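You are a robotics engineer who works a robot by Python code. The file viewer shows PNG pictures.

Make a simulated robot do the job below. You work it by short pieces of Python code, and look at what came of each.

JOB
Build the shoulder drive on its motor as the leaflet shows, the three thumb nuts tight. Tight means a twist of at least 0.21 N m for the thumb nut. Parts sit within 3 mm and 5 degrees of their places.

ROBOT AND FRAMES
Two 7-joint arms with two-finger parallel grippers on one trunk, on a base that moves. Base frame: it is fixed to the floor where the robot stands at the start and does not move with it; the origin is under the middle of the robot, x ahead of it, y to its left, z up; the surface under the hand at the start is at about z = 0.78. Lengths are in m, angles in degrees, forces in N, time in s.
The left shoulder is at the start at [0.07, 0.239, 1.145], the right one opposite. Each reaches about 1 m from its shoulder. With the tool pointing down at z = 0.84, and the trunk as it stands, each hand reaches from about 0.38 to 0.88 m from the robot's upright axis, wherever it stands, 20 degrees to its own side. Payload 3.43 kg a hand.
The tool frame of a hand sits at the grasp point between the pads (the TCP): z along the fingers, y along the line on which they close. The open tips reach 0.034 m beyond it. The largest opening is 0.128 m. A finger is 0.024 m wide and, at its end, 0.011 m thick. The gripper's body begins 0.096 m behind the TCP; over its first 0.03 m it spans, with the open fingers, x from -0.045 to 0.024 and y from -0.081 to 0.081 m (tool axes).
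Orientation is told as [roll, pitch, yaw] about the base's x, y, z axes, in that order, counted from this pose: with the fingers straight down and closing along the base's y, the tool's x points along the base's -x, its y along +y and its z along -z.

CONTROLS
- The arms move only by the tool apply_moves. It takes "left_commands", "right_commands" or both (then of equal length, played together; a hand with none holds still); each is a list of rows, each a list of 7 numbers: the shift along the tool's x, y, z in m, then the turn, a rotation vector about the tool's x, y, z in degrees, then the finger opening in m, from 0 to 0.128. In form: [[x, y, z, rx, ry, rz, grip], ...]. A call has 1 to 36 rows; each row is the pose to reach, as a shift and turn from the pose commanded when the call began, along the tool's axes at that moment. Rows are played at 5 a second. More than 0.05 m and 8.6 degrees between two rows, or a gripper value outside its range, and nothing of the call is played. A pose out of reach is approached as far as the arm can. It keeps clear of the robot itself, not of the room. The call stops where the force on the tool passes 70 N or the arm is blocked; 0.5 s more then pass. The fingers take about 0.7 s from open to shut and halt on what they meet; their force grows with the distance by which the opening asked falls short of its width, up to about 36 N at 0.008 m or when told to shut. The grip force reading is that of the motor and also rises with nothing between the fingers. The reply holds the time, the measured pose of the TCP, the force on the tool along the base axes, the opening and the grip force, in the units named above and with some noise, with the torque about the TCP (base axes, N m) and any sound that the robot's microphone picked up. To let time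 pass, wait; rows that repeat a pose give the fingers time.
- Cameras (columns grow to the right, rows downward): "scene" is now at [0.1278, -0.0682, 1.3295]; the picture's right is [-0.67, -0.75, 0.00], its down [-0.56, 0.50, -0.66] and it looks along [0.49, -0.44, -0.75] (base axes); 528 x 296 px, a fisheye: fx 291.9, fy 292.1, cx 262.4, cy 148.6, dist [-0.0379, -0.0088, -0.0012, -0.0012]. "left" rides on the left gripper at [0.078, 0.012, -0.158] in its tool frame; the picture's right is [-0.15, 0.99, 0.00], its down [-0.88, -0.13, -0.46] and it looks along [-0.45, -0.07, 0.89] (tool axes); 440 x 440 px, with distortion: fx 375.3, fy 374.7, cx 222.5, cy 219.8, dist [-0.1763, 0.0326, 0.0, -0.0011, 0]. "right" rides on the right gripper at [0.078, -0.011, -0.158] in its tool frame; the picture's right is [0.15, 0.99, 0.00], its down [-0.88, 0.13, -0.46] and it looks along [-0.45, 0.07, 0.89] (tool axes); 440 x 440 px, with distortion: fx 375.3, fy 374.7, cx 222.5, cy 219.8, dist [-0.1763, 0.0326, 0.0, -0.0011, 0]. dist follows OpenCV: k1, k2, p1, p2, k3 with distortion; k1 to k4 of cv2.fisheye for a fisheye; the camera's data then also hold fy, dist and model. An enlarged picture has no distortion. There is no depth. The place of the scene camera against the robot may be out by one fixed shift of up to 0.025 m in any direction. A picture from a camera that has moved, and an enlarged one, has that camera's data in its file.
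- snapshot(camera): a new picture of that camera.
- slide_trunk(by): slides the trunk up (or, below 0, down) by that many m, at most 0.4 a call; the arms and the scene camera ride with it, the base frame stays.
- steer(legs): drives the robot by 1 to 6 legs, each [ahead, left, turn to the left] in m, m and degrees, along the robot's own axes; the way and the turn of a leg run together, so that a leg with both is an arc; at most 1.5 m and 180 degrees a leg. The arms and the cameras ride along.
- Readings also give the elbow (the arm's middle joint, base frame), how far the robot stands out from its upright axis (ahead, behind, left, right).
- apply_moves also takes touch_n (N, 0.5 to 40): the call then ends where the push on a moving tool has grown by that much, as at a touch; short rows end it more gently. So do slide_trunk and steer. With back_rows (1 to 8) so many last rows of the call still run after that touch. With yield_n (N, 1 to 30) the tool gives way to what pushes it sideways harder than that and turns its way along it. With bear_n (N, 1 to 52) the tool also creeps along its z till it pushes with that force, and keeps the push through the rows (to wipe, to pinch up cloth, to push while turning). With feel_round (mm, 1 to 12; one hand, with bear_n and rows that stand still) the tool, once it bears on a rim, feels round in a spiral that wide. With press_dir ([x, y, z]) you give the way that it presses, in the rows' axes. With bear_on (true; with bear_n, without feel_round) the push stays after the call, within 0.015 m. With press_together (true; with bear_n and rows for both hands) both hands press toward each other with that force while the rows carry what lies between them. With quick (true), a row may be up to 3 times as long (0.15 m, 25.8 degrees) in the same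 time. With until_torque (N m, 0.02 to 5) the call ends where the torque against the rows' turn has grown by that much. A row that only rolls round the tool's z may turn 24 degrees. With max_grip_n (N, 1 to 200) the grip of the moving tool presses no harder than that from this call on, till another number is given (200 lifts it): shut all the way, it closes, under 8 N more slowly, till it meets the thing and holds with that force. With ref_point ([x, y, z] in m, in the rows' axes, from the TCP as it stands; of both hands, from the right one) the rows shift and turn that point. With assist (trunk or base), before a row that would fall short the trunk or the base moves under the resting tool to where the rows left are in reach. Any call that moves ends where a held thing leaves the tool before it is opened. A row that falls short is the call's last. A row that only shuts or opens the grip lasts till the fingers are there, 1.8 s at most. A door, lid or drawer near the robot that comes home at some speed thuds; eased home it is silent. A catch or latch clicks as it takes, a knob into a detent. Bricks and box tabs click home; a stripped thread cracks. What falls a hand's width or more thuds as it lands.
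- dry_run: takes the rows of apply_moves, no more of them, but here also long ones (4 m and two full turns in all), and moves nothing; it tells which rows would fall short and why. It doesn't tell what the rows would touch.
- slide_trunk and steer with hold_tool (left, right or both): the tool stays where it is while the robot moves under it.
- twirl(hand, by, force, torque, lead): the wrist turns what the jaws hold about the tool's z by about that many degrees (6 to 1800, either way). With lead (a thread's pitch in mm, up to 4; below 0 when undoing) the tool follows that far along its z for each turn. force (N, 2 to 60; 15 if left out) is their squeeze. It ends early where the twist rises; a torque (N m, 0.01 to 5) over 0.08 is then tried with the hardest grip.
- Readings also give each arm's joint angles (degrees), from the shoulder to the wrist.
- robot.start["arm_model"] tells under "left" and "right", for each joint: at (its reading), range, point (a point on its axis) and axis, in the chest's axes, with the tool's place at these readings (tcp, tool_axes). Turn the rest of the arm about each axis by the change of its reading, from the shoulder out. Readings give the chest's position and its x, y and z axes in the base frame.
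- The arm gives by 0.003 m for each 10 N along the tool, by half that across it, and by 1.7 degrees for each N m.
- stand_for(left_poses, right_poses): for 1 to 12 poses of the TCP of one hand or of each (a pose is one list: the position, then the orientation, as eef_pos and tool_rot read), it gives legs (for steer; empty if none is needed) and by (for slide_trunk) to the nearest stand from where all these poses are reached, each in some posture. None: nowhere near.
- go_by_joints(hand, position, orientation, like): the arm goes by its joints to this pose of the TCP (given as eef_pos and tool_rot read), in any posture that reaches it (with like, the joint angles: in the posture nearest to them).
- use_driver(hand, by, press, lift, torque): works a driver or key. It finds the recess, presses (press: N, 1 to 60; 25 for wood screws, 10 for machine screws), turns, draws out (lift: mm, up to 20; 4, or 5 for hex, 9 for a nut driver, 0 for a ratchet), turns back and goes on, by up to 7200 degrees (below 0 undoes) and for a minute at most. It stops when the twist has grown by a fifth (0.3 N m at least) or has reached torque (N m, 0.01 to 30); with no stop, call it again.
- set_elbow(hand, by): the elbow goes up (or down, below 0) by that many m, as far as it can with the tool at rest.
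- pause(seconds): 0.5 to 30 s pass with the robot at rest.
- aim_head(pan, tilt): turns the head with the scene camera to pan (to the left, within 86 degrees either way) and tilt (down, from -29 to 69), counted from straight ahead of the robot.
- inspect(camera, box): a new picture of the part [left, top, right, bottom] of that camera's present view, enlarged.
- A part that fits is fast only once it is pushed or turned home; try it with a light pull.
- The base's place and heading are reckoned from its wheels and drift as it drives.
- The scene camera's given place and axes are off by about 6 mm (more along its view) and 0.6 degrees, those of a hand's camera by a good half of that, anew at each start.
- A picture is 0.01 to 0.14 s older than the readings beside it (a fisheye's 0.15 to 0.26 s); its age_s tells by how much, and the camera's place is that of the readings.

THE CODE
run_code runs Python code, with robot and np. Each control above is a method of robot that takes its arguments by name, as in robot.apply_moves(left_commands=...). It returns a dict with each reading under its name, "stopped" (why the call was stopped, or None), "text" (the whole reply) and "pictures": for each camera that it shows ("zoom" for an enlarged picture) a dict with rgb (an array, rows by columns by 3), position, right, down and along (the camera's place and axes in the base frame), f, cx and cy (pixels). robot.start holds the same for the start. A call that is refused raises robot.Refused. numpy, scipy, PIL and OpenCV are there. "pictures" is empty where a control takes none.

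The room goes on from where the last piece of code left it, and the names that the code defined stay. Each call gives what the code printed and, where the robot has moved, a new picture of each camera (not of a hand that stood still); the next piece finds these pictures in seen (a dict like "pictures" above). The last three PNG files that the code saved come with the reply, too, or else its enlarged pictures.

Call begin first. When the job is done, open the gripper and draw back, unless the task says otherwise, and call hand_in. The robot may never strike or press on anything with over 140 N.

Request:
begin()

```text
The code runs in /workdir/runs/start0.
clock: 0.0
left_eef_pos: [0.5938, -0.0127, 1.1585]
left_tool_rot: [0.1, 0.1, -0.1]
left_wrist_force: [-0.3, 0.8, 0.4]
left_moment: [0.01, -0.02, 0.01]
left_opening: 0.1279
left_grip_force: 0.0
left_joint angles: [102.4, 8.8, -68.0, 80.4, 99.0, -115.2, 76.0]
left_elbow: [0.4833, 0.278, 1.2501]
right_eef_pos: [0.331, -0.5034, 1.1265]
right_tool_rot: [0.1, 0.1, 0.1]
right_wrist_force: [0.7, -0.5, -0.6]
right_moment: [0.0, -0.01, 0.02]
right_opening: 0.128
right_grip_force: 0.2
right_joint angles: [24.1, 123.7, -11.4, 123.3, 124.1, -85.9, 21.5]
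right_elbow: [0.0067, -0.6006, 1.3707]
trunk travel left (down, up): [-0.625, 0.315]
robot x, y, heading: [-0.0015, -0.0017, -0.1]
stands out: [0.642, 0.299, 0.353, 0.687]
chest position: [0.0032, -0.0031, 1.1435]
chest axes: [[1.0, 0.0, -0.003], [0.0, 1.0, 0.0019], [0.003, -0.0019, 1.0]]
head pan, tilt: [-41.7, 48.5]
at 0 s; pictures: scene, right, left
```

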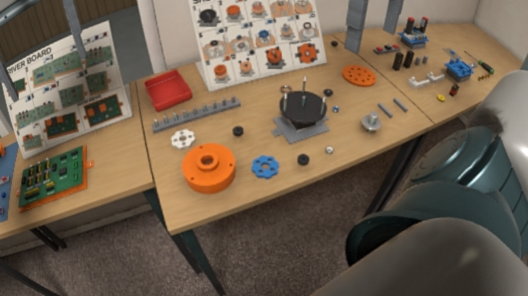

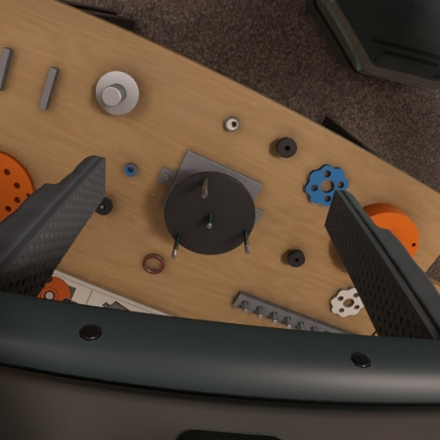

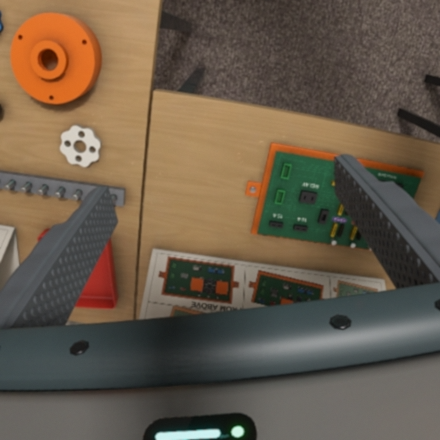

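```python
import json
print(robot.start.keys())
for k,v in robot.start['pictures'].items():
    print(k,{a:b for a,b in v.items() if a!='rgb'})
print(robot.start['arm_model'])
r=robot.aim_head(pan=-41.7,tilt=30)
print(r['text'])
```

```text
dict_keys(['stopped', 'text', 'clock', 'left_eef_pos', 'left_tool_rot', 'left_wrist_force', 'left_moment', 'left_opening', 'left_grip_force', 'left_joint angles', 'left_elbow', 'right_eef_pos', 'right_tool_rot', 'right_wrist_force', 'right_moment', 'right_opening', 'right_grip_force', 'right_joint angles', 'right_elbow', 'trunk travel left (down, up)', 'robot x, y, heading', 'stands out', 'chest position', 'chest axes', 'head pan, tilt', 'pictures', 'arm_model'])
scene {'position': array([ 0.1278, -0.0682,  1.3295]), 'right': array([-6.651e-01, -7.468e-01,  6.000e-04]), 'down': array([-0.5613,  0.4993, -0.66  ]), 'along': array([ 0.4926, -0.4393, -0.7513]), 'f': 291.9, 'cx': 262.4, 'cy': 148.6, 'fy': 292.1, 'dist': array([-0.0379, -0.0088, -0.0012, -0.0012]), 'model': 'fisheye', 'age_s': 0.215}
right {'position': array([ 0.255 , -0.5154,  1.2841]), 'right': array([-1.482e-01,  9.889e-01,  9.000e-04]), 'down': array([0.8809, 0.1315, 0.4548]), 'along': array([ 0.4496,  0.0682, -0.8906]), 'f': 375.3, 'cx': 222.5, 'cy': 219.8, 'fy': 374.7, 'dist': array([-0.1763,  0.0326,  0.    , -0.0011,  0.    ]), 'model': 'radial', 'age_s': 0.082}
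left {'position': array([ 0.5158, -0.0016,  1.3158]), 'right': array([0.1463, 0.9892, 0.0011]), 'down': array([ 0.8812, -0.1308,  0.4542]), 'along': array([ 0.4495, -0.0654, -0.8909]), 'f': 375.3, 'cx': 222.5, 'cy': 219.8, 'fy': 374.7, 'dist': array([-0.1763,  0.0326,  0.    , -0.0011,  0.    ]), 'model': 'radial', 'age_s': 0.091}
{'left': {'at': [102.41, 8.83, -67.96, 80.36, 98.98, -115.21, 75.97], 'range': [[-66.0, 170.0], [-23.0, 147.0], [-147.0, 147.0], [2.0, 144.0], [-164.0, 164.0], [-115.0, 115.0], [-172.0, 172.0]], 'point': [[0.0665, 0.1654, 0.0003], [0.0665, 0.2416, 0.0001], [0.1905, 0.2613, 0.0278], [0.4816, 0.2776, 0.1053], [0.5357, 0.1932, 0.1562], [0.5856, -0.0074, 0.2545], [0.5859, -0.0076, 0.1995]], 'axis': [[0.0, -1.0, 0.0019], [-0.2179, 0.0018, 0.976], [-0.9644, -0.1539, -0.2151], [0.2582, -0.3724, -0.8914], [-0.2179, 0.8765, -0.4293], [-0.97, -0.2432, -0.0042], [-0.005, 0.0026, 1.0]], 'slides': [False, False, False, False, False, False, False], 'tcp': [0.5868, -0.0081, 0.0185], 'tool_axes': [[-1.0, -0.0008, -0.005], [-0.0008, 1.0, -0.0026], [0.005, -0.0026, -1.0]]}, 'right': {'at': [24.14, 123.72, -11.42, 123.34, 124.14, -85.94, 21.48], 'range': [[-66.0, 170.0], [-23.0, 147.0], [-147.0, 147.0], [2.0, 144.0], [-164.0, 164.0], [-115.0, 115.0], [-172.0, 172.0]], 'point': [[0.0665, -0.1612, 0.0009], [0.0665, -0.2373, 0.001], [0.0372, -0.3441, 0.0662], [0.0, -0.5968, 0.2267], [0.111, -0.5821, 0.2378], [0.3235, -0.4985, 0.2225], [0.3238, -0.4987, 0.1675]], 'axis': [[0.0, -1.0, 0.0019], [-0.9113, -0.0008, -0.4117], [-0.2286, -0.8308, 0.5075], [-0.1552, 0.5457, 0.8235], [0.9285, 0.3651, -0.067], [0.3662, -0.9305, 0.0041], [0.0051, -0.0025, -1.0]], 'slides': [False, False, False, False, False, False, False], 'tcp': [0.3247, -0.4991, -0.0135], 'tool_axes': [[-1.0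, -0.0001, -0.0051], [-0.0001, 1.0, -0.0025], [0.0051, -0.0025, -1.0]]}}
clock: 1.2
left_eef_pos: [0.5936, -0.0125, 1.1586]
left_tool_rot: [0.1, 0.1, -0.1]
left_wrist_force: [0.3, 0.6, 0.0]
left_moment: [0.03, -0.03, -0.04]
left_opening: 0.1279
left_grip_force: 0.1
left_joint angles: [102.4, 8.8, -68.0, 80.3, 99.0, -115.3, 76.0]
left_elbow: [0.4833, 0.278, 1.2501]
right_eef_pos: [0.3307, -0.5032, 1.1264]
right_tool_rot: [0.1, 0.1, 0.1]
right_wrist_force: [-0.1, 0.5, 0.7]
right_moment: [0.02, 0.0, -0.02]
right_opening: 0.128
right_grip_force: 0.0
right_joint angles: [24.1, 123.7, -11.4, 123.4, 124.2, -86.0, 21.5]
right_elbow: [0.0067, -0.6006, 1.3707]
trunk travel left (down, up): [-0.625, 0.315]
robot x, y, heading: [-0.0015, -0.0017, -0.1]
stands out: [0.642, 0.299, 0.353, 0.687]
chest position: [0.0032, -0.0031, 1.1435]
chest axes: [[1.0, 0.0, -0.003], [0.0, 1.0, 0.0019], [0.003, -0.0019, 1.0]]
head pan, tilt: [-41.7, 30.1]
at 1 s; pictures: scene
```

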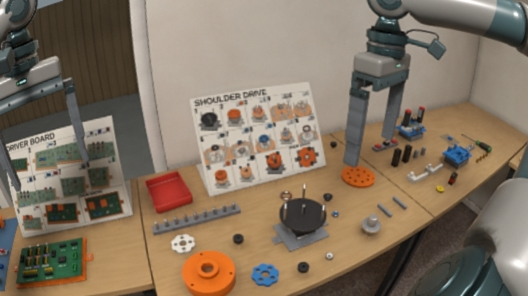

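```python
from PIL import Image
def save(p,name,scale=1):
    im=Image.fromarray(np.asarray(p['rgb'] if isinstance(p,dict) else p).astype(np.uint8))
    if scale!=1: im=im.resize((int(im.width*scale),int(im.height*scale)),Image.LANCZOS)
    im.save(name)
r=robot.inspect(camera='scene',box=[185,75,335,205])
print(r['text'])
z=r['pictures']['zoom'];print(z['rgb'].shape,{a:b for a,b in z.items() if a!='rgb'})
save(z,'a.png',2)
```

```text
3.35 times; it has an f, cx and cy of its own
(528, 528, 3) {'position': array([ 0.1415, -0.0805,  1.3644]), 'right': array([-6.651e-01, -7.468e-01,  6.000e-04]), 'down': array([-0.3769,  0.335 , -0.8636]), 'along': array([ 0.6447, -0.5746, -0.5043]), 'f': 977.2, 'cx': 272.7, 'cy': 295.0, 'age_s': 0.233}
at 1 s; pictures: a.png
```

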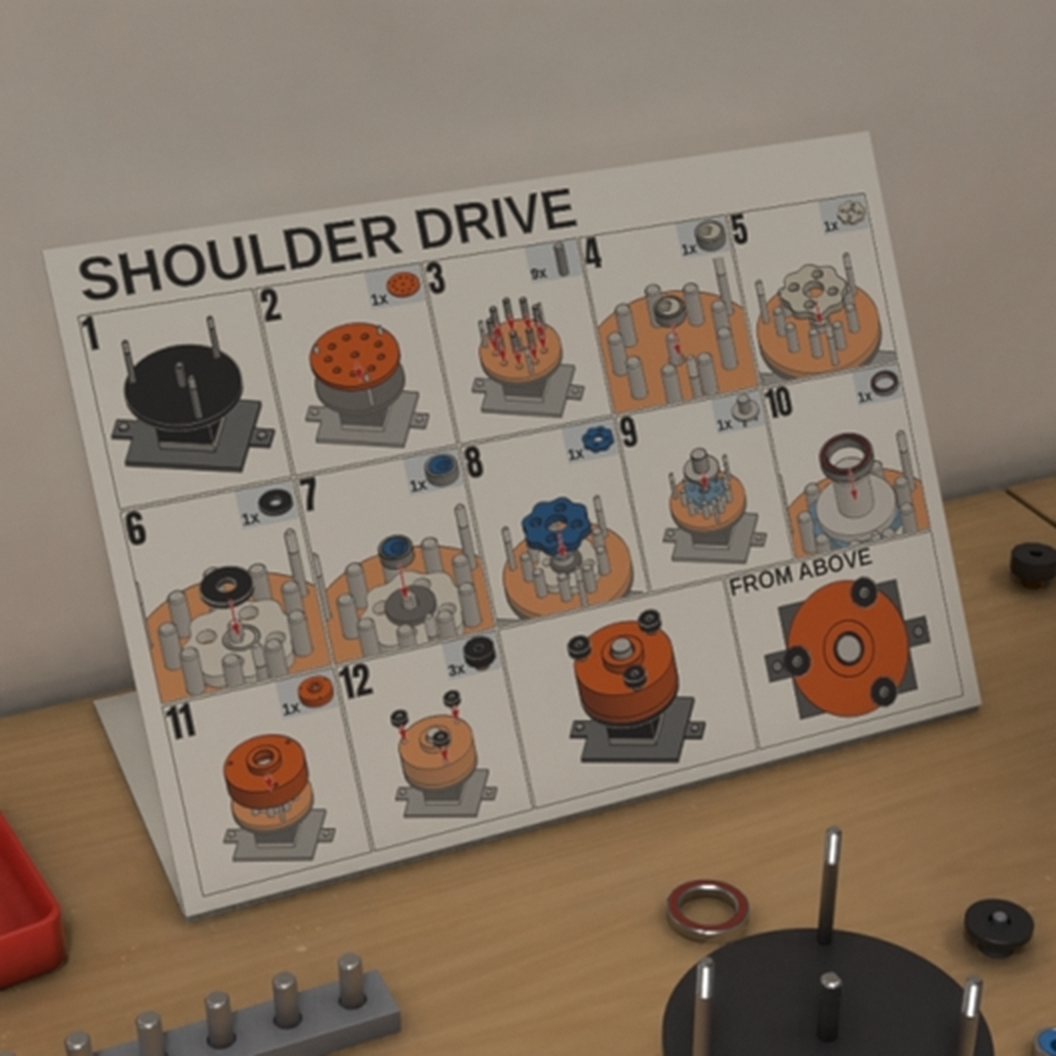

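```python
for i,b in enumerate([[195,100,265,170],[250,88,320,158],[205,130,275,200]]):
    r=robot.inspect(camera='scene',box=b)
    print(r['text'])
    save(r['pictures']['zoom'],f'a{i}.png',2)
```

```text
6.75 times; it has an f, cx and cy of its own
6.75 times; it has an f, cx and cy of its own
6.75 times; it has an f, cx and cy of its own
at 1 s; pictures: a0.png, a1.png, a2.png
```

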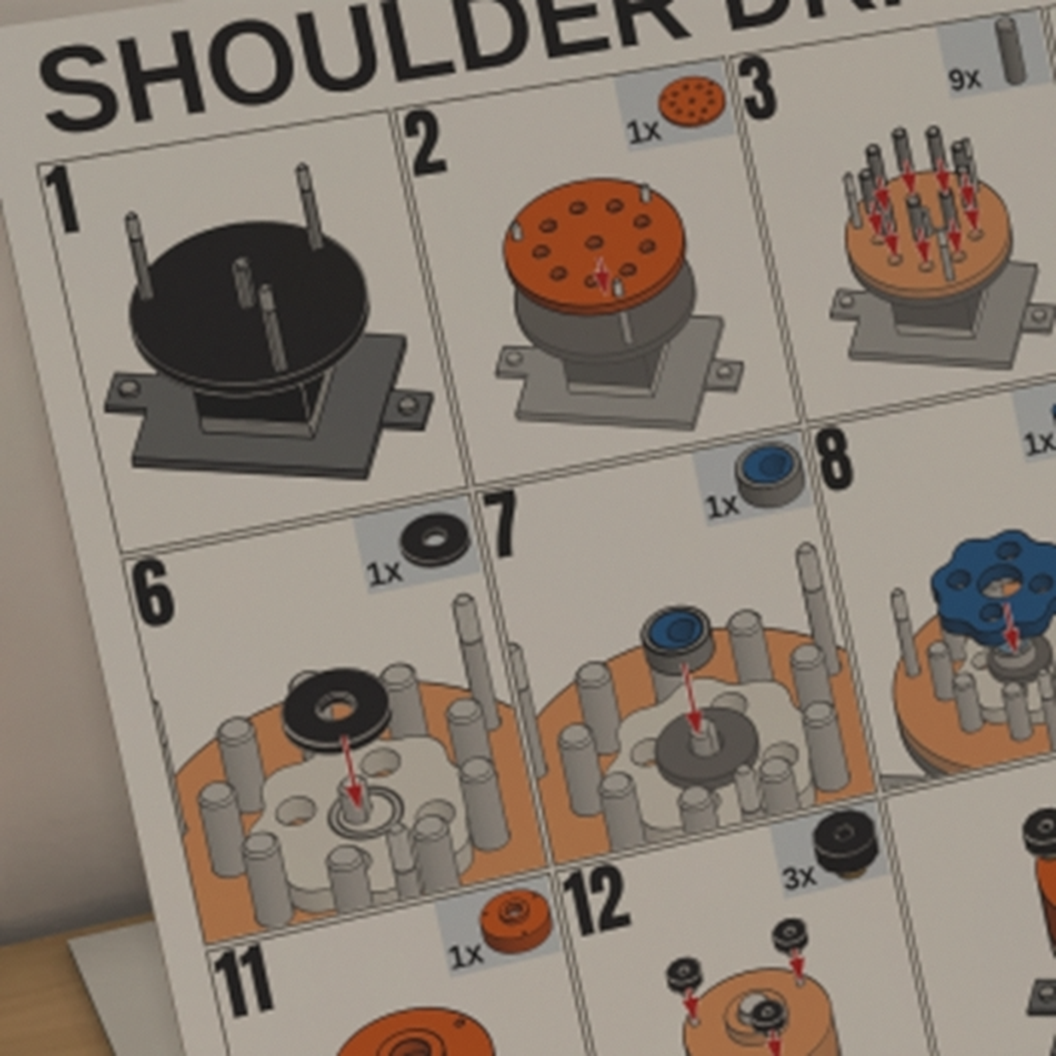

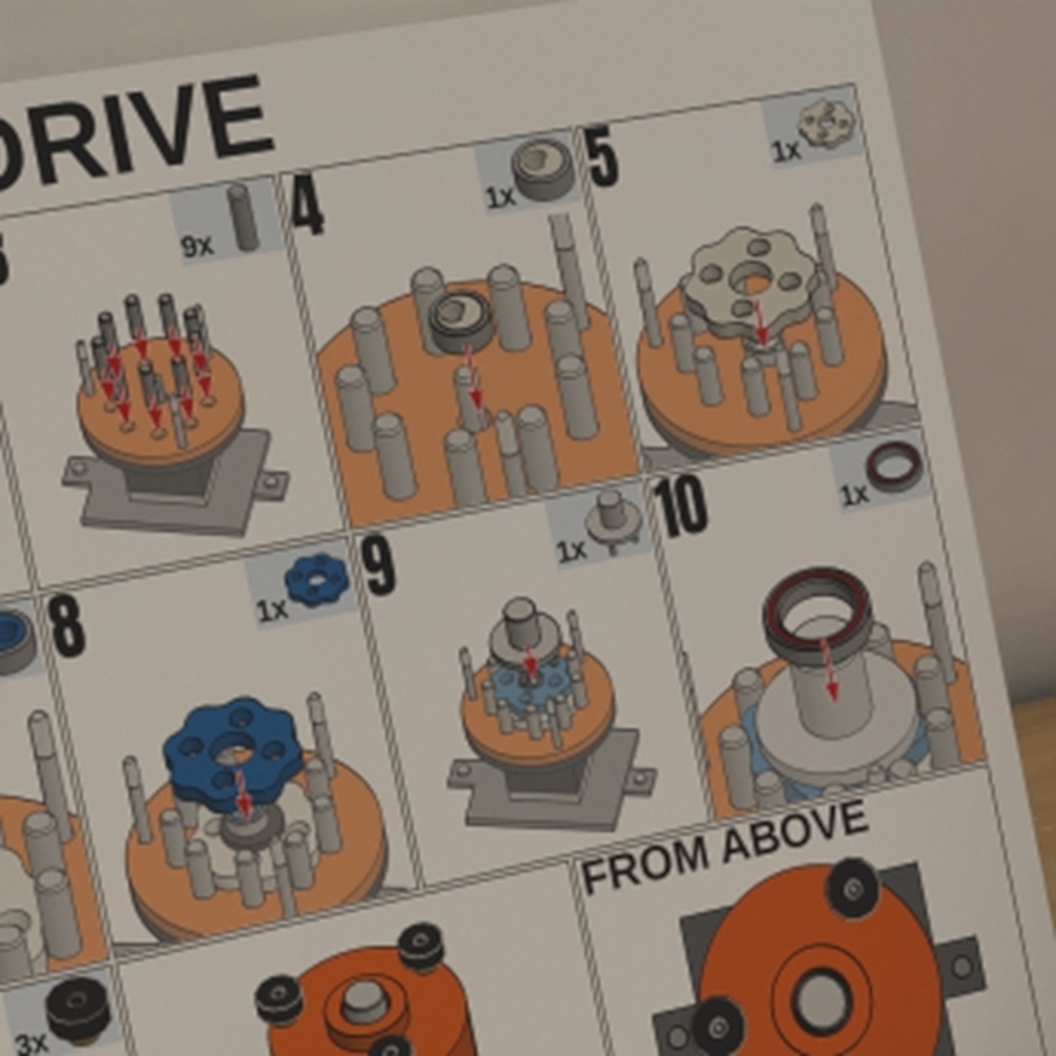

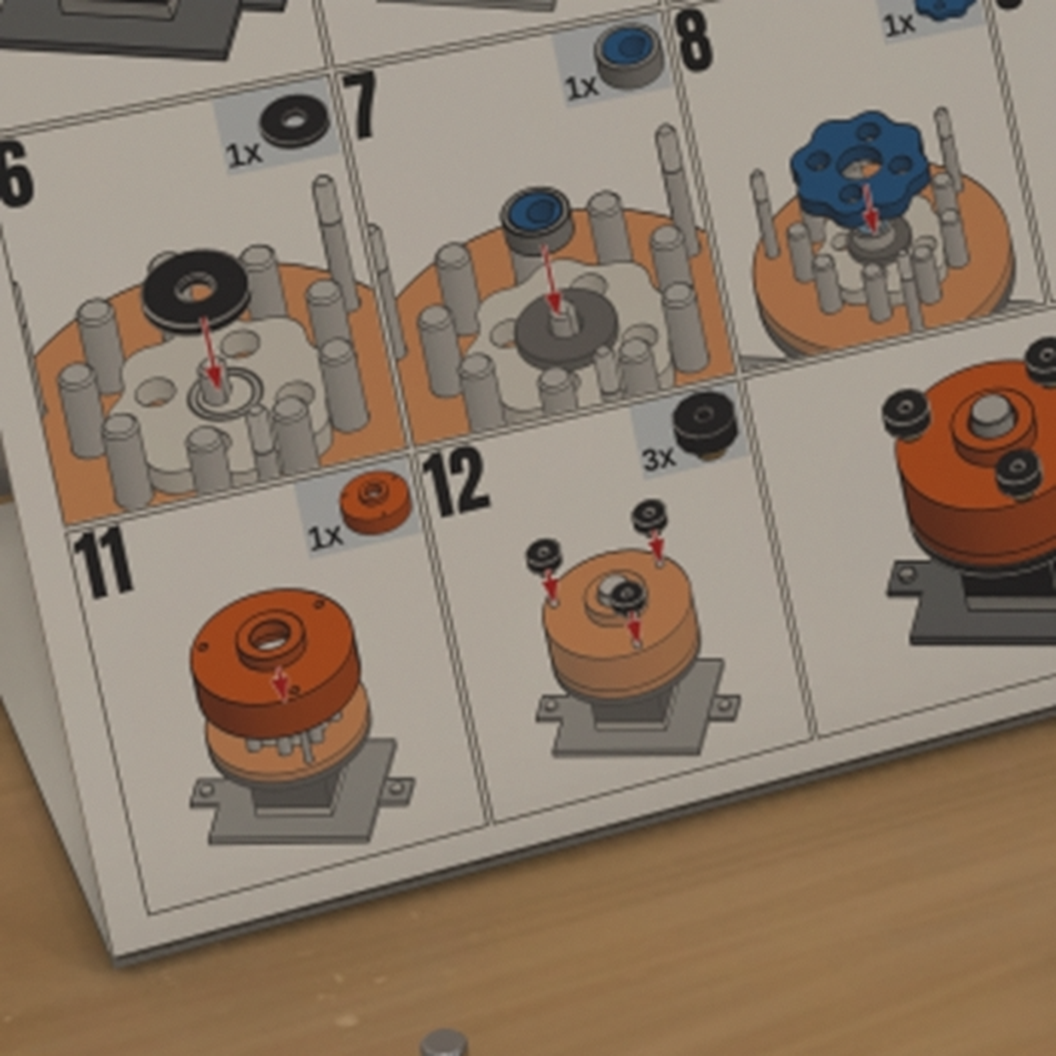

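```python
r=robot.aim_head(pan=-48,tilt=42)
r=robot.inspect(camera='scene',box=[140,20,400,280])
save(r['pictures']['zoom'],'a0.png',2)
r=robot.inspect(camera='right',box=[130,140,290,300])
save(r['pictures']['zoom'],'a1.png',2)
r=robot.inspect(camera='right',box=[0,40,220,260])
save(r['pictures']['zoom'],'a2.png',2)
```

```text
at 2 s; pictures: scene, a0.png, a1.png, a2.png
```

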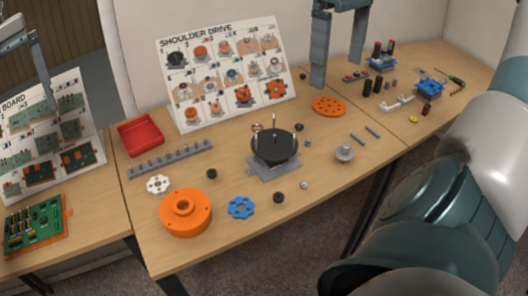

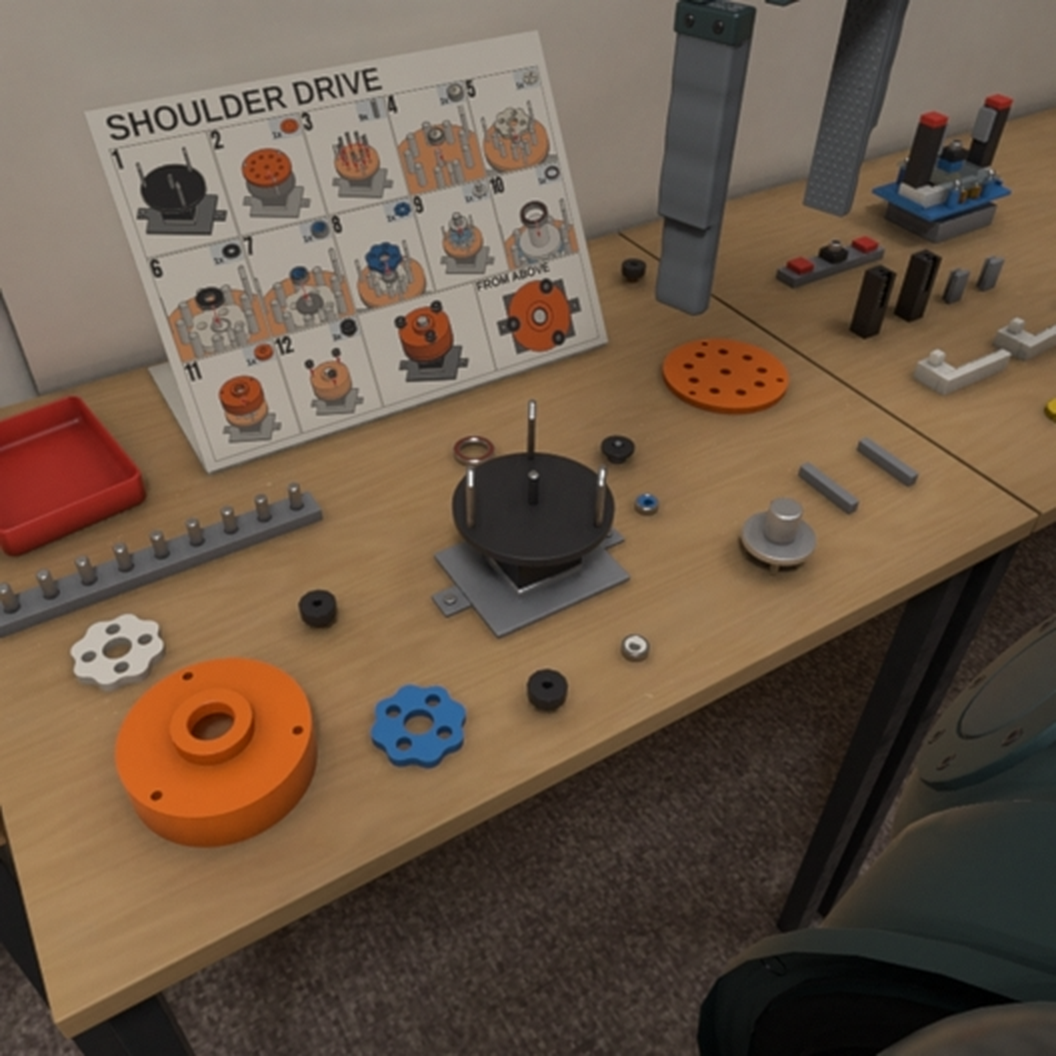

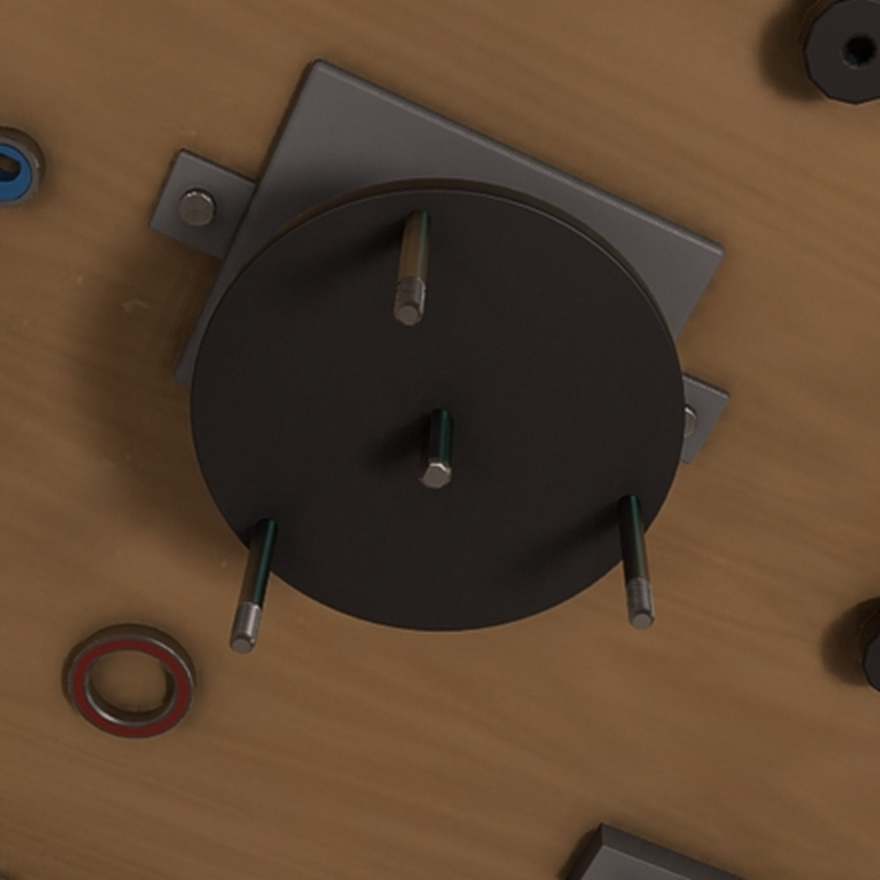

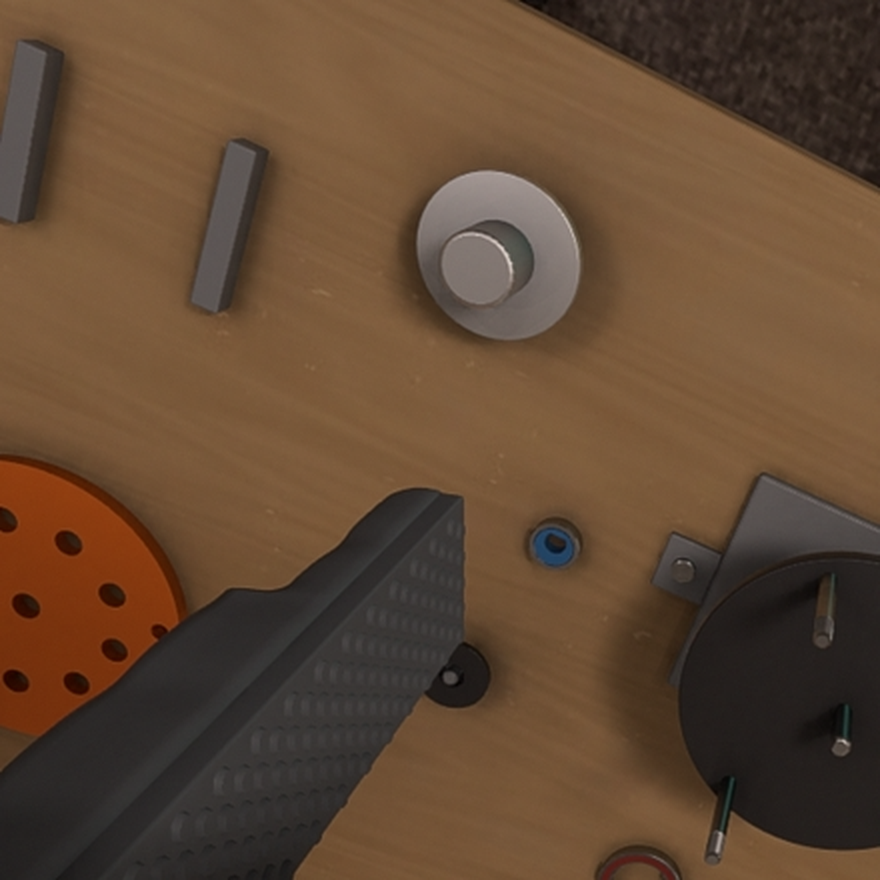

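```python
import cv2, time
from scipy.spatial.transform import Rotation as Rot
from scipy.optimize import least_squares
R0=np.diag([-1.,1.,-1.])
def rpy2R(rpy): return Rot.from_euler('xyz',rpy,degrees=True).as_matrix()@R0
def R2rpy(R): return Rot.from_matrix(R@R0.T).as_euler('xyz',degrees=True)
def undist(p,uv):
    uv=np.atleast_2d(np.array(uv,float))
    f=p['f'];fy=p.get('fy',f)
    K=np.array([[f,0,p['cx']],[0,fy,p['cy']],[0,0,1.]])
    if 'dist' in p and p.get('model')=='fisheye':
        return cv2.fisheye.undistortPoints(uv[:,None,:],K,np.array(p['dist']))[:,0,:]
    if 'dist' in p:
        return cv2.undistortPointsIter(uv[:,None,:],K,np.array(p['dist']),None,None,(3,50,1e-9))[:,0,:]
    return (uv-[p['cx'],p['cy']])/[f,fy]
def ray(p,uv):
    n=undist(p,uv)
    d=n[:,:1]*p['right']+n[:,1:2]*p['down']+p['along']
    return d/np.linalg.norm(d,axis=1,keepdims=True)
def onz(p,uv,z):
    d=ray(p,uv); t=(z-p['position'][2])/d[:,2]
    o=p['position']+d*t[:,None]
    return o[0] if np.ndim(uv)==1 else o
def proj(p,X):
    X1=np.atleast_2d(np.array(X,float))-p['position']
    c=np.stack([X1@p['right'],X1@p['down'],X1@p['along']],1)
    f=p['f'];fy=p.get('fy',f)
    K=np.array([[f,0,p['cx']],[0,fy,p['cy']],[0,0,1.]])
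    if 'dist' in p and p.get('model')=='fisheye':
        o=cv2.fisheye.projectPoints(c[:,None,:],np.zeros(3),np.zeros(3),K,np.array(p['dist']))[0][:,0,:]
    elif 'dist' in p:
        o=cv2.projectPoints(c,np.zeros(3),np.zeros(3),K,np.array(p['dist']))[0][:,0,:]
    else: o=c[:,:2]/c[:,2:]*[f,fy]+[p['cx'],p['cy']]
    return o[0] if np.ndim(X)==1 else o
np.set_printoptions(precision=4,suppress=True,linewidth=160)
P=robot.start['pictures']
for n,uv,z in [('motor',(209,211),0.83),('hub',(120,93),.8),('bluecam',(130,170),.785),('whitecam',(232,125),.785),('nut1',(286,147),.79),('nut2',(296,258),.79),('bluedisc',(327,185),.785),('bearing',(153,264),.785),('washer',(104,206),.79),('whitedisc',(347,302),.785),('rackend',(240,298),.79),('edge1',(160,44),.78),('edge2',(430,185),.78)]:
    print(n,onz(P['right'],uv,z))
S=seen['scene']
for n,uv,z in [('motor',(274,145),0.83),('hub',(344,154),.8),('plate',(329,106),.785),('nut3',(303,76),.79),('cover',(185,207),.81),('whitedisc',(158,184),.785),('rack0',(129,174),.79),('rack1',(212,144),.79),('edge1',(153,279),.78),('edge2',(408,147),.78),('leaf0',(180,133),.78),('leaf1',(296,97),.78),('leaftop0',(155,39),.95),('leaftop1',(274,15),.95)]:
    print(n,onz(S,uv,z))
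```

```text
motor [ 0.4738 -0.5005  0.83  ]
hub [ 0.3393 -0.6339  0.8   ]
bluecam [ 0.4479 -0.6184  0.785 ]
whitecam [ 0.3642 -0.4857  0.785 ]
nut1 [ 0.3815 -0.4086  0.79  ]
nut2 [ 0.5542 -0.353   0.79  ]
bluedisc [ 0.4285 -0.3359  0.785 ]
bearing [ 0.6022 -0.5755  0.785 ]
washer [ 0.5076 -0.6538  0.79  ]
whitedisc [ 0.634 -0.239  0.785]
rackend [ 0.6454 -0.4269  0.79  ]
edge1 [ 0.2743 -0.5917  0.78  ]
edge2 [ 0.4034 -0.1718  0.78  ]
motor [ 0.4905 -0.534   0.83  ]
hub [ 0.3418 -0.6635  0.8   ]
plate [ 0.5128 -0.8618  0.785 ]
nut3 [ 0.7051 -0.9726  0.79  ]
cover [ 0.5168 -0.2511  0.81  ]
whitedisc [ 0.6481 -0.2526  0.785 ]
rack0 [ 0.7381 -0.2093  0.79  ]
rack1 [ 0.6552 -0.4526  0.79  ]
edge1 [ 0.4379 -0.0855  0.78  ]
edge2 [ 0.2005 -0.8614  0.78  ]
leaf0 [ 0.7826 -0.4244  0.78  ]
leaf1 [ 0.6375 -0.8342  0.78  ]
leaftop0 [ 1.2048 -0.6106  0.95  ]
leaftop1 [ 1.0185 -1.1581  0.95  ]
at 2 s; pictures: none, as the robot has not moved
```

```python
for z in (0.1,0.2,0.3): print(z,onz(P['right'],(355,70),z),onz(P['right'],(313,5),z),onz(P['right'],(439,84),z))
print('leg',onz(P['scene'],(222,292),0.3),onz(P['scene'],(185,235),0.72))
r=robot.steer(legs=[[0,0,-17],[0.0,-0.14,0]])
print(r['text'])
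r=robot.aim_head(pan=-15,tilt=50)
```

```text
0.1 [ 0.2792 -0.0976  0.1   ] [ 0.1195 -0.2681  0.1   ] [0.2602 0.1959 0.1   ]
0.2 [ 0.2772 -0.1329  0.2   ] [ 0.131 -0.289  0.2  ] [0.2597 0.1358 0.2   ]
0.3 [ 0.2751 -0.1682  0.3   ] [ 0.1424 -0.3099  0.3   ] [0.2593 0.0757 0.3   ]
leg [ 0.3952 -0.1165  0.3   ] [ 0.4478 -0.1137  0.72  ]
clock: 5.1
left_eef_pos: [0.5241, -0.32, 1.1583]
left_tool_rot: [0.2, 0.1, -16.5]
left_wrist_force: [-0.1, 0.2, 0.4]
left_moment: [0.02, -0.03, -0.01]
left_opening: 0.1279
left_grip_force: 0.1
left_joint angles: [102.4, 8.7, -68.0, 80.3, 99.0, -115.3, 76.0]
left_elbow: [0.5044, -0.0138, 1.2475]
right_eef_pos: [0.1341, -0.7139, 1.1259]
right_tool_rot: [0.3, 0.1, -16.6]
right_wrist_force: [0.8, -0.1, 1.2]
right_moment: [0.03, -0.02, -0.01]
right_opening: 0.128
right_grip_force: 0.0
right_joint angles: [24.2, 123.6, -11.5, 123.2, 124.2, -86.0, 21.4]
right_elbow: [-0.2077, -0.7143, 1.371]
trunk travel left (down, up): [-0.625, 0.315]
robot x, y, heading: [-0.0424, -0.1378, -16.3]
stands out: [0.642, 0.299, 0.35, 0.689]
chest position: [-0.0378, -0.1407, 1.1444]
chest axes: [[0.9587, -0.2844, -0.003], [0.2844, 0.9587, 0.0031], [0.002, -0.0039, 1.0]]
head pan, tilt: [-48.0, 41.9]
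at 7 s; pictures: scene, right, left
```

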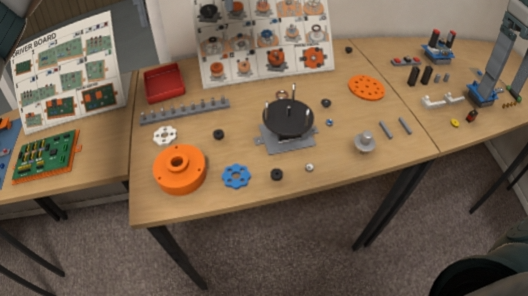

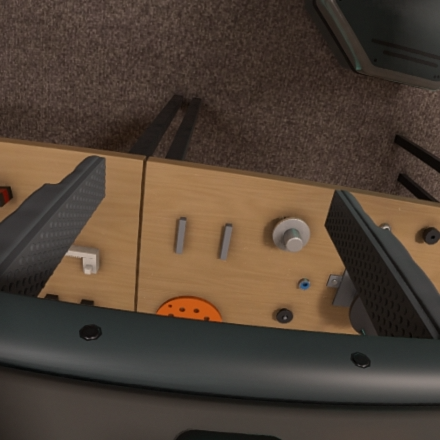

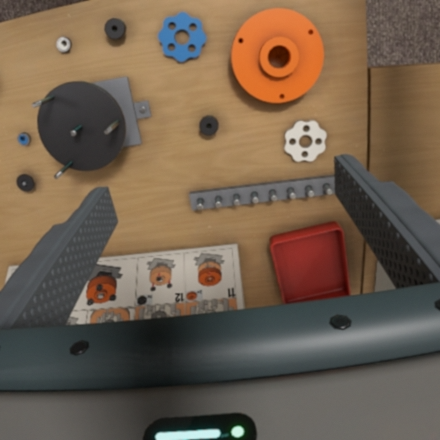

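```python
ST={}
def upd(r):
    for k,v in r.items():
        if k not in('pictures','text'): ST[k]=v
    return r
def pose(h): return np.array(ST[h+'_eef_pos'],float),rpy2R(ST[h+'_tool_rot'])
def brief(h='right'):
    print(h,'p',np.array(ST[h+'_eef_pos']),'rpy',ST[h+'_tool_rot'],'F',ST[h+'_wrist_force'],'M',ST[h+'_moment'],'op',ST[h+'_opening'],'gf',ST[h+'_grip_force'],'stop',ST.get('stopped'),'t',ST['clock'])
GR={'left':0.128,'right':0.128}
def rows_to(h,p1,R1,grip=None,step=0.04,astep=7.,hold=0,frm=None):
    p0,Rr=pose(h) if frm is None else frm
    if p1 is None: p1=p0
    if R1 is None: R1=Rr
    g=GR[h] if grip is None else grip
    d=Rr.T@(np.array(p1)-p0); rv=Rot.from_matrix(Rr.T@R1).as_rotvec(degrees=True)
    n=int(max(1,np.ceil(np.linalg.norm(d)/step),np.ceil(np.linalg.norm(rv)/astep)))
    rows=[[*map(float,d*(i/n)),*map(float,rv*(i/n)),float(g)] for i in range(1,n+1)]
    return rows+[rows[-1]]*hold
def act(h,rows,**kw):
    r=upd(robot.apply_moves(**{h+'_commands':rows},**kw)); GR[h]=rows[-1][6]
    return r
r=upd(robot.steer(legs=[[0.05,0,0]]))
print(r['text'])
for i in range(4):
    r=upd(robot.pause(seconds=0.5)); brief('right')
print(r['text'])
r=robot.snapshot(camera='right');print(r.keys(), r['text'])
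```

```text
clock: 8.4
left_eef_pos: [0.5729, -0.3319, 1.1595]
left_tool_rot: [0.1, 0.1, -16.5]
left_wrist_force: [0.2, 0.1, -0.1]
left_moment: [0.0, 0.02, -0.01]
left_opening: 0.1279
left_grip_force: 0.0
left_joint angles: [102.4, 8.7, -68.0, 80.2, 99.0, -115.3, 76.0]
left_elbow: [0.55, -0.0227, 1.2477]
right_eef_pos: [0.1814, -0.7278, 1.1269]
right_tool_rot: [0.0, 0.1, -16.4]
right_wrist_force: [-0.5, 0.1, 0.4]
right_moment: [0.01, 0.0, -0.02]
right_opening: 0.128
right_grip_force: 0.2
right_joint angles: [24.0, 123.7, -11.4, 123.2, 124.1, -86.0, 21.4]
right_elbow: [-0.1597, -0.7251, 1.3722]
trunk travel left (down, up): [-0.625, 0.315]
robot x, y, heading: [0.0036, -0.1478, -16.6]
stands out: [0.643, 0.299, 0.352, 0.687]
chest position: [0.0094, -0.1531, 1.1441]
chest axes: [[0.9587, -0.2843, -0.0031], [0.2843, 0.9587, 0.0019], [0.0025, -0.0027, 1.0]]
head pan, tilt: [-15.0, 50.0]
right p [ 0.1811 -0.7276  1.127 ] rpy [0.0, 0.1, -16.4] F [0.0, 0.1, 0.1] M [-0.05, 0.01, -0.01] op 0.128 gf 0.1 stop None t 8.9
right p [ 0.1812 -0.7276  1.127 ] rpy [0.0, 0.1, -16.4] F [0.0, -0.1, 0.8] M [-0.01, -0.01, -0.05] op 0.128 gf 0.0 stop None t 9.4
right p [ 0.1812 -0.7276  1.1271] rpy [0.0, 0.1, -16.4] F [1.3, 0.3, 0.5] M [-0.03, -0.03, -0.02] op 0.128 gf 0.1 stop None t 9.9
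right p [ 0.1812 -0.7276  1.127 ] rpy [0.0, 0.1, -16.4] F [-1.1, 0.5, 0.4] M [-0.03, 0.02, 0.0] op 0.128 gf 0.1 stop None t 10.5
clock: 10.5
left_eef_pos: [0.5726, -0.3318, 1.1596]
left_tool_rot: [0.1, 0.1, -16.5]
left_wrist_force: [0.1, -0.4, -0.6]
left_mean force: [-0.09, -0.53, 0.26]
left_moment: [0.0, 0.02, 0.03]
left_opening: 0.1279
left_grip_force: 0.0
left_joint angles: [102.4, 8.7, -68.0, 80.3, 99.0, -115.3, 76.0]
left_elbow: [0.55, -0.0227, 1.2477]
right_eef_pos: [0.1812, -0.7276, 1.127]
right_tool_rot: [0.0, 0.1, -16.4]
right_wrist_force: [-1.1, 0.5, 0.4]
right_mean force: [-0.15, 0.1, -0.07]
right_moment: [-0.03, 0.02, 0.0]
right_opening: 0.128
right_grip_force: 0.1
right_joint angles: [24.1, 123.7, -11.4, 123.2, 124.2, -86.0, 21.4]
right_elbow: [-0.1613, -0.7277, 1.3681]
trunk travel left (down, up): [-0.625, 0.315]
robot x, y, heading: [0.0036, -0.1478, -16.6]
stands out: [0.642, 0.299, 0.352, 0.687]
chest position: [0.0093, -0.153, 1.1441]
chest axes: [[0.9587, -0.2842, -0.003], [0.2842, 0.9587, 0.0018], [0.0024, -0.0026, 1.0]]
head pan, tilt: [-15.0, 50.0]
dict_keys(['stopped', 'text', 'taken', 'pictures']) taken
at 10 s; pictures: scene, right, left
```

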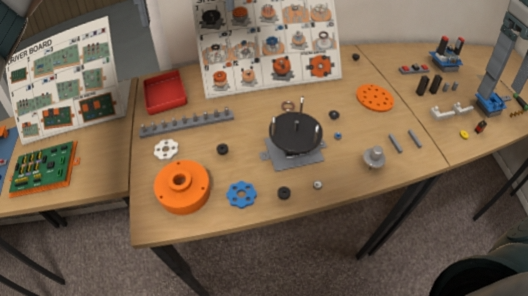

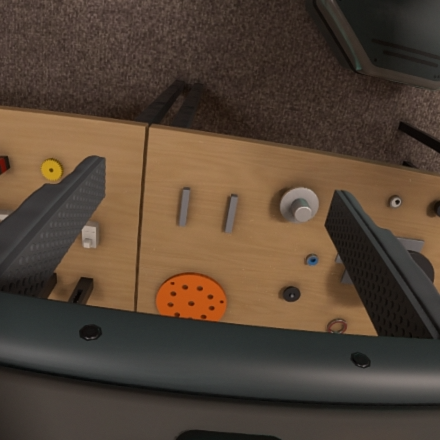

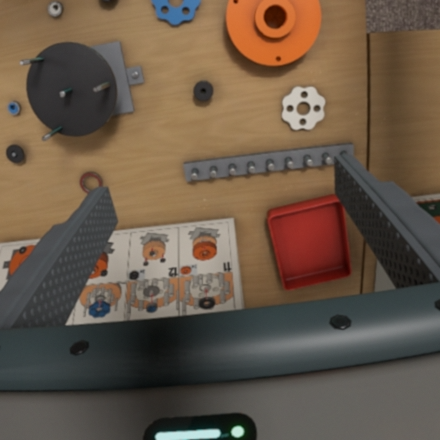

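```python
def goto(h,p=None,R=None,grip=None,step=0.04,astep=7.,fix=1,tol=0.00025,**kw):
    p0,Rr=pose(h)
    if p is None: p=p0
    if R is None: R=Rr
    p=np.array(p,float)
    rows=rows_to(h,p,R,grip,step,astep)
    r=None
    while len(rows)>36:
        r=act(h,rows[:30],**kw)
        if r['stopped']: print('STOP',r['stopped']); return r
        rows=rows_to(h,p,R,grip,step,astep)
    r=act(h,rows,**kw)
    if r['stopped']: print('STOP',r['stopped']); return r
    for i in range(fix):
        p0,Rr=pose(h)
        e=np.linalg.norm(p-p0); a=np.degrees(Rot.from_matrix(Rr.T@R).magnitude())
        if e>0.006 or a>3: print('SHORT',e,a); print(r['text'][-400:]); break
        if e<tol and a<0.15: break
        r=act(h,rows_to(h,p,R,grip,step,astep))
    return r
def Rz(yaw,pitch=0,roll=0): return rpy2R([roll,pitch,yaw])
r=goto('left',[0.55,0.05,1.13],Rz(-17)); brief('left')
r=goto('right',[0.47,-0.80,0.95],Rz(-17)); brief('right'); print(r['text'])
```

```text
left p [0.5499 0.0493 1.1305] rpy [-0.2, -0.1, -17.0] F [-0.1, -0.6, -0.3] M [0.02, -0.02, 0.0] op 0.1279 gf 0.0 stop None t 14.2
right p [ 0.4691 -0.7974  0.9508] rpy [-0.2, 0.1, -17.1] F [0.0, -0.1, -0.4] M [0.02, -0.01, -0.02] op 0.128 gf 0.1 stop None t 18.1
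clock: 18.1
left_eef_pos: [0.5501, 0.0491, 1.1306]
left_tool_rot: [0.0, 0.4, -17.0]
left_wrist_force: [0.0, -0.4, -0.4]
left_moment: [-0.03, 0.01, 0.03]
left_opening: 0.1279
left_grip_force: 0.1
left_joint angles: [116.7, 62.1, -86.0, 117.1, 114.7, -108.2, 58.9]
left_elbow: [0.4429, 0.3482, 1.2476]
right_eef_pos: [0.4691, -0.7974, 0.9508]
right_tool_rot: [-0.2, 0.1, -17.1]
right_wrist_force: [0.0, -0.1, -0.4]
right_moment: [0.02, -0.01, -0.02]
right_opening: 0.128
right_grip_force: 0.1
right_joint angles: [-47.9, 134.6, 22.2, 85.5, 125.0, -62.1, 14.3]
right_elbow: [0.1602, -0.7565, 1.3294]
right joints allow a turn about the tool's z of: [170.0, -190.0]
trunk travel left (down, up): [-0.625, 0.315]
robot x, y, heading: [0.0036, -0.1478, -16.6]
stands out: [0.681, 0.299, 0.677, 0.617]
chest position: [0.0111, -0.1517, 1.145]
chest axes: [[0.9587, -0.2843, -0.0036], [0.2843, 0.9587, 0.0001], [0.0034, -0.0011, 1.0]]
head pan, tilt: [-15.0, 50.0]
at 18 s; pictures: scene, right, left
```

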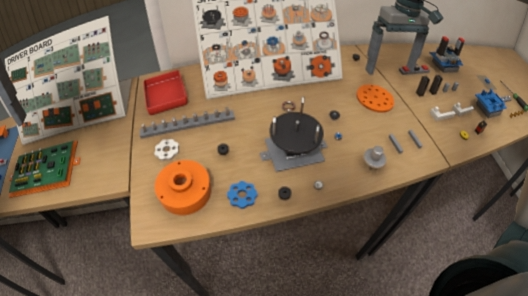

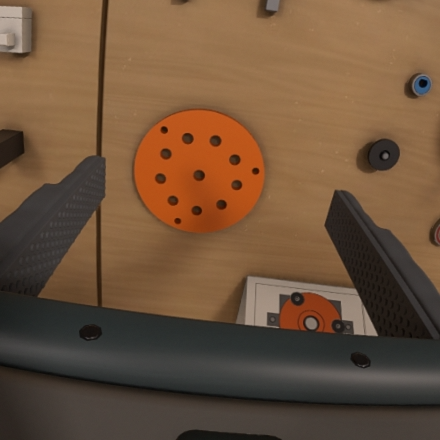

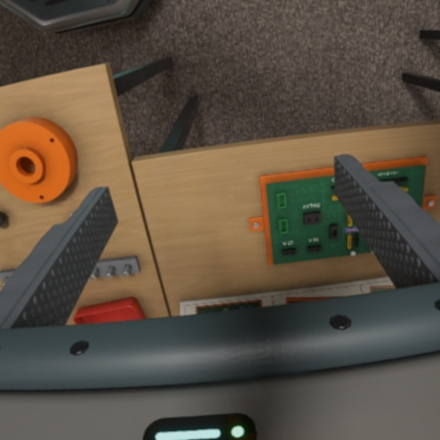

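```python
for i in range(2):
    upd(robot.pause(seconds=0.5)); brief()
for i in range(3):
    act('right',rows_to('right',[0.47,-0.80,0.95],Rz(-17))); brief()
    upd(robot.pause(seconds=0.5)); brief()
r=robot.inspect(camera='right',box=[125,95,275,245]); z=r['pictures']['zoom']; print({a:b for a,b in z.items() if a!='rgb'})
save(z,'a0.png',2)
```

```text
right p [ 0.4691 -0.7975  0.9509] rpy [-0.2, 0.1, -17.1] F [0.4, 0.6, 0.6] M [-0.03, 0.06, 0.03] op 0.128 gf 0.2 stop None t 18.6
right p [ 0.4691 -0.7975  0.9509] rpy [-0.2, 0.1, -17.1] F [1.7, -0.5, -0.1] M [-0.01, 0.03, 0.01] op 0.128 gf 0.2 stop None t 19.1
right p [ 0.4701 -0.7999  0.95  ] rpy [-0.2, 0.1, -17.1] F [-0.3, -0.7, 0.5] M [0.0, 0.01, -0.05] op 0.128 gf 0.0 stop None t 19.7
right p [ 0.4702 -0.7998  0.9499] rpy [-0.2, 0.1, -17.1] F [-0.4, 0.8, 0.1] M [0.01, 0.02, -0.01] op 0.128 gf 0.2 stop None t 20.2
right p [ 0.47   -0.8003  0.9499] rpy [-0.2, 0.1, -17.1] F [0.8, -0.6, 0.3] M [-0.02, 0.01, -0.02] op 0.128 gf 0.0 stop None t 20.7
right p [ 0.4702 -0.7999  0.9502] rpy [-0.2, 0.0, -17.1] F [-0.6, 0.2, -0.1] M [-0.01, 0.02, -0.02] op 0.128 gf 0.1 stop None t 21.2
right p [ 0.4702 -0.8     0.9503] rpy [0.2, 0.1, -17.1] F [0.0, -1.0, -0.2] M [0.0, -0.04, 0.0] op 0.128 gf 0.1 stop None t 21.5
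right p [ 0.4703 -0.8001  0.9502] rpy [0.3, 0.1, -17.1] F [0.2, 0.3, 0.4] M [-0.05, 0.02, 0.0] op 0.128 gf 0.2 stop None t 22.0
{'position': array([ 0.3926, -0.7886,  1.1078]), 'right': array([0.1496, 0.9887, 0.0068]), 'down': array([ 0.8794, -0.1363,  0.4561]), 'along': array([ 0.452 , -0.0623, -0.8898]), 'f': 1067.8, 'cx': 286.5, 'cy': 367.2, 'age_s': 0.063}
at 22 s; pictures: scene, a0.png
```

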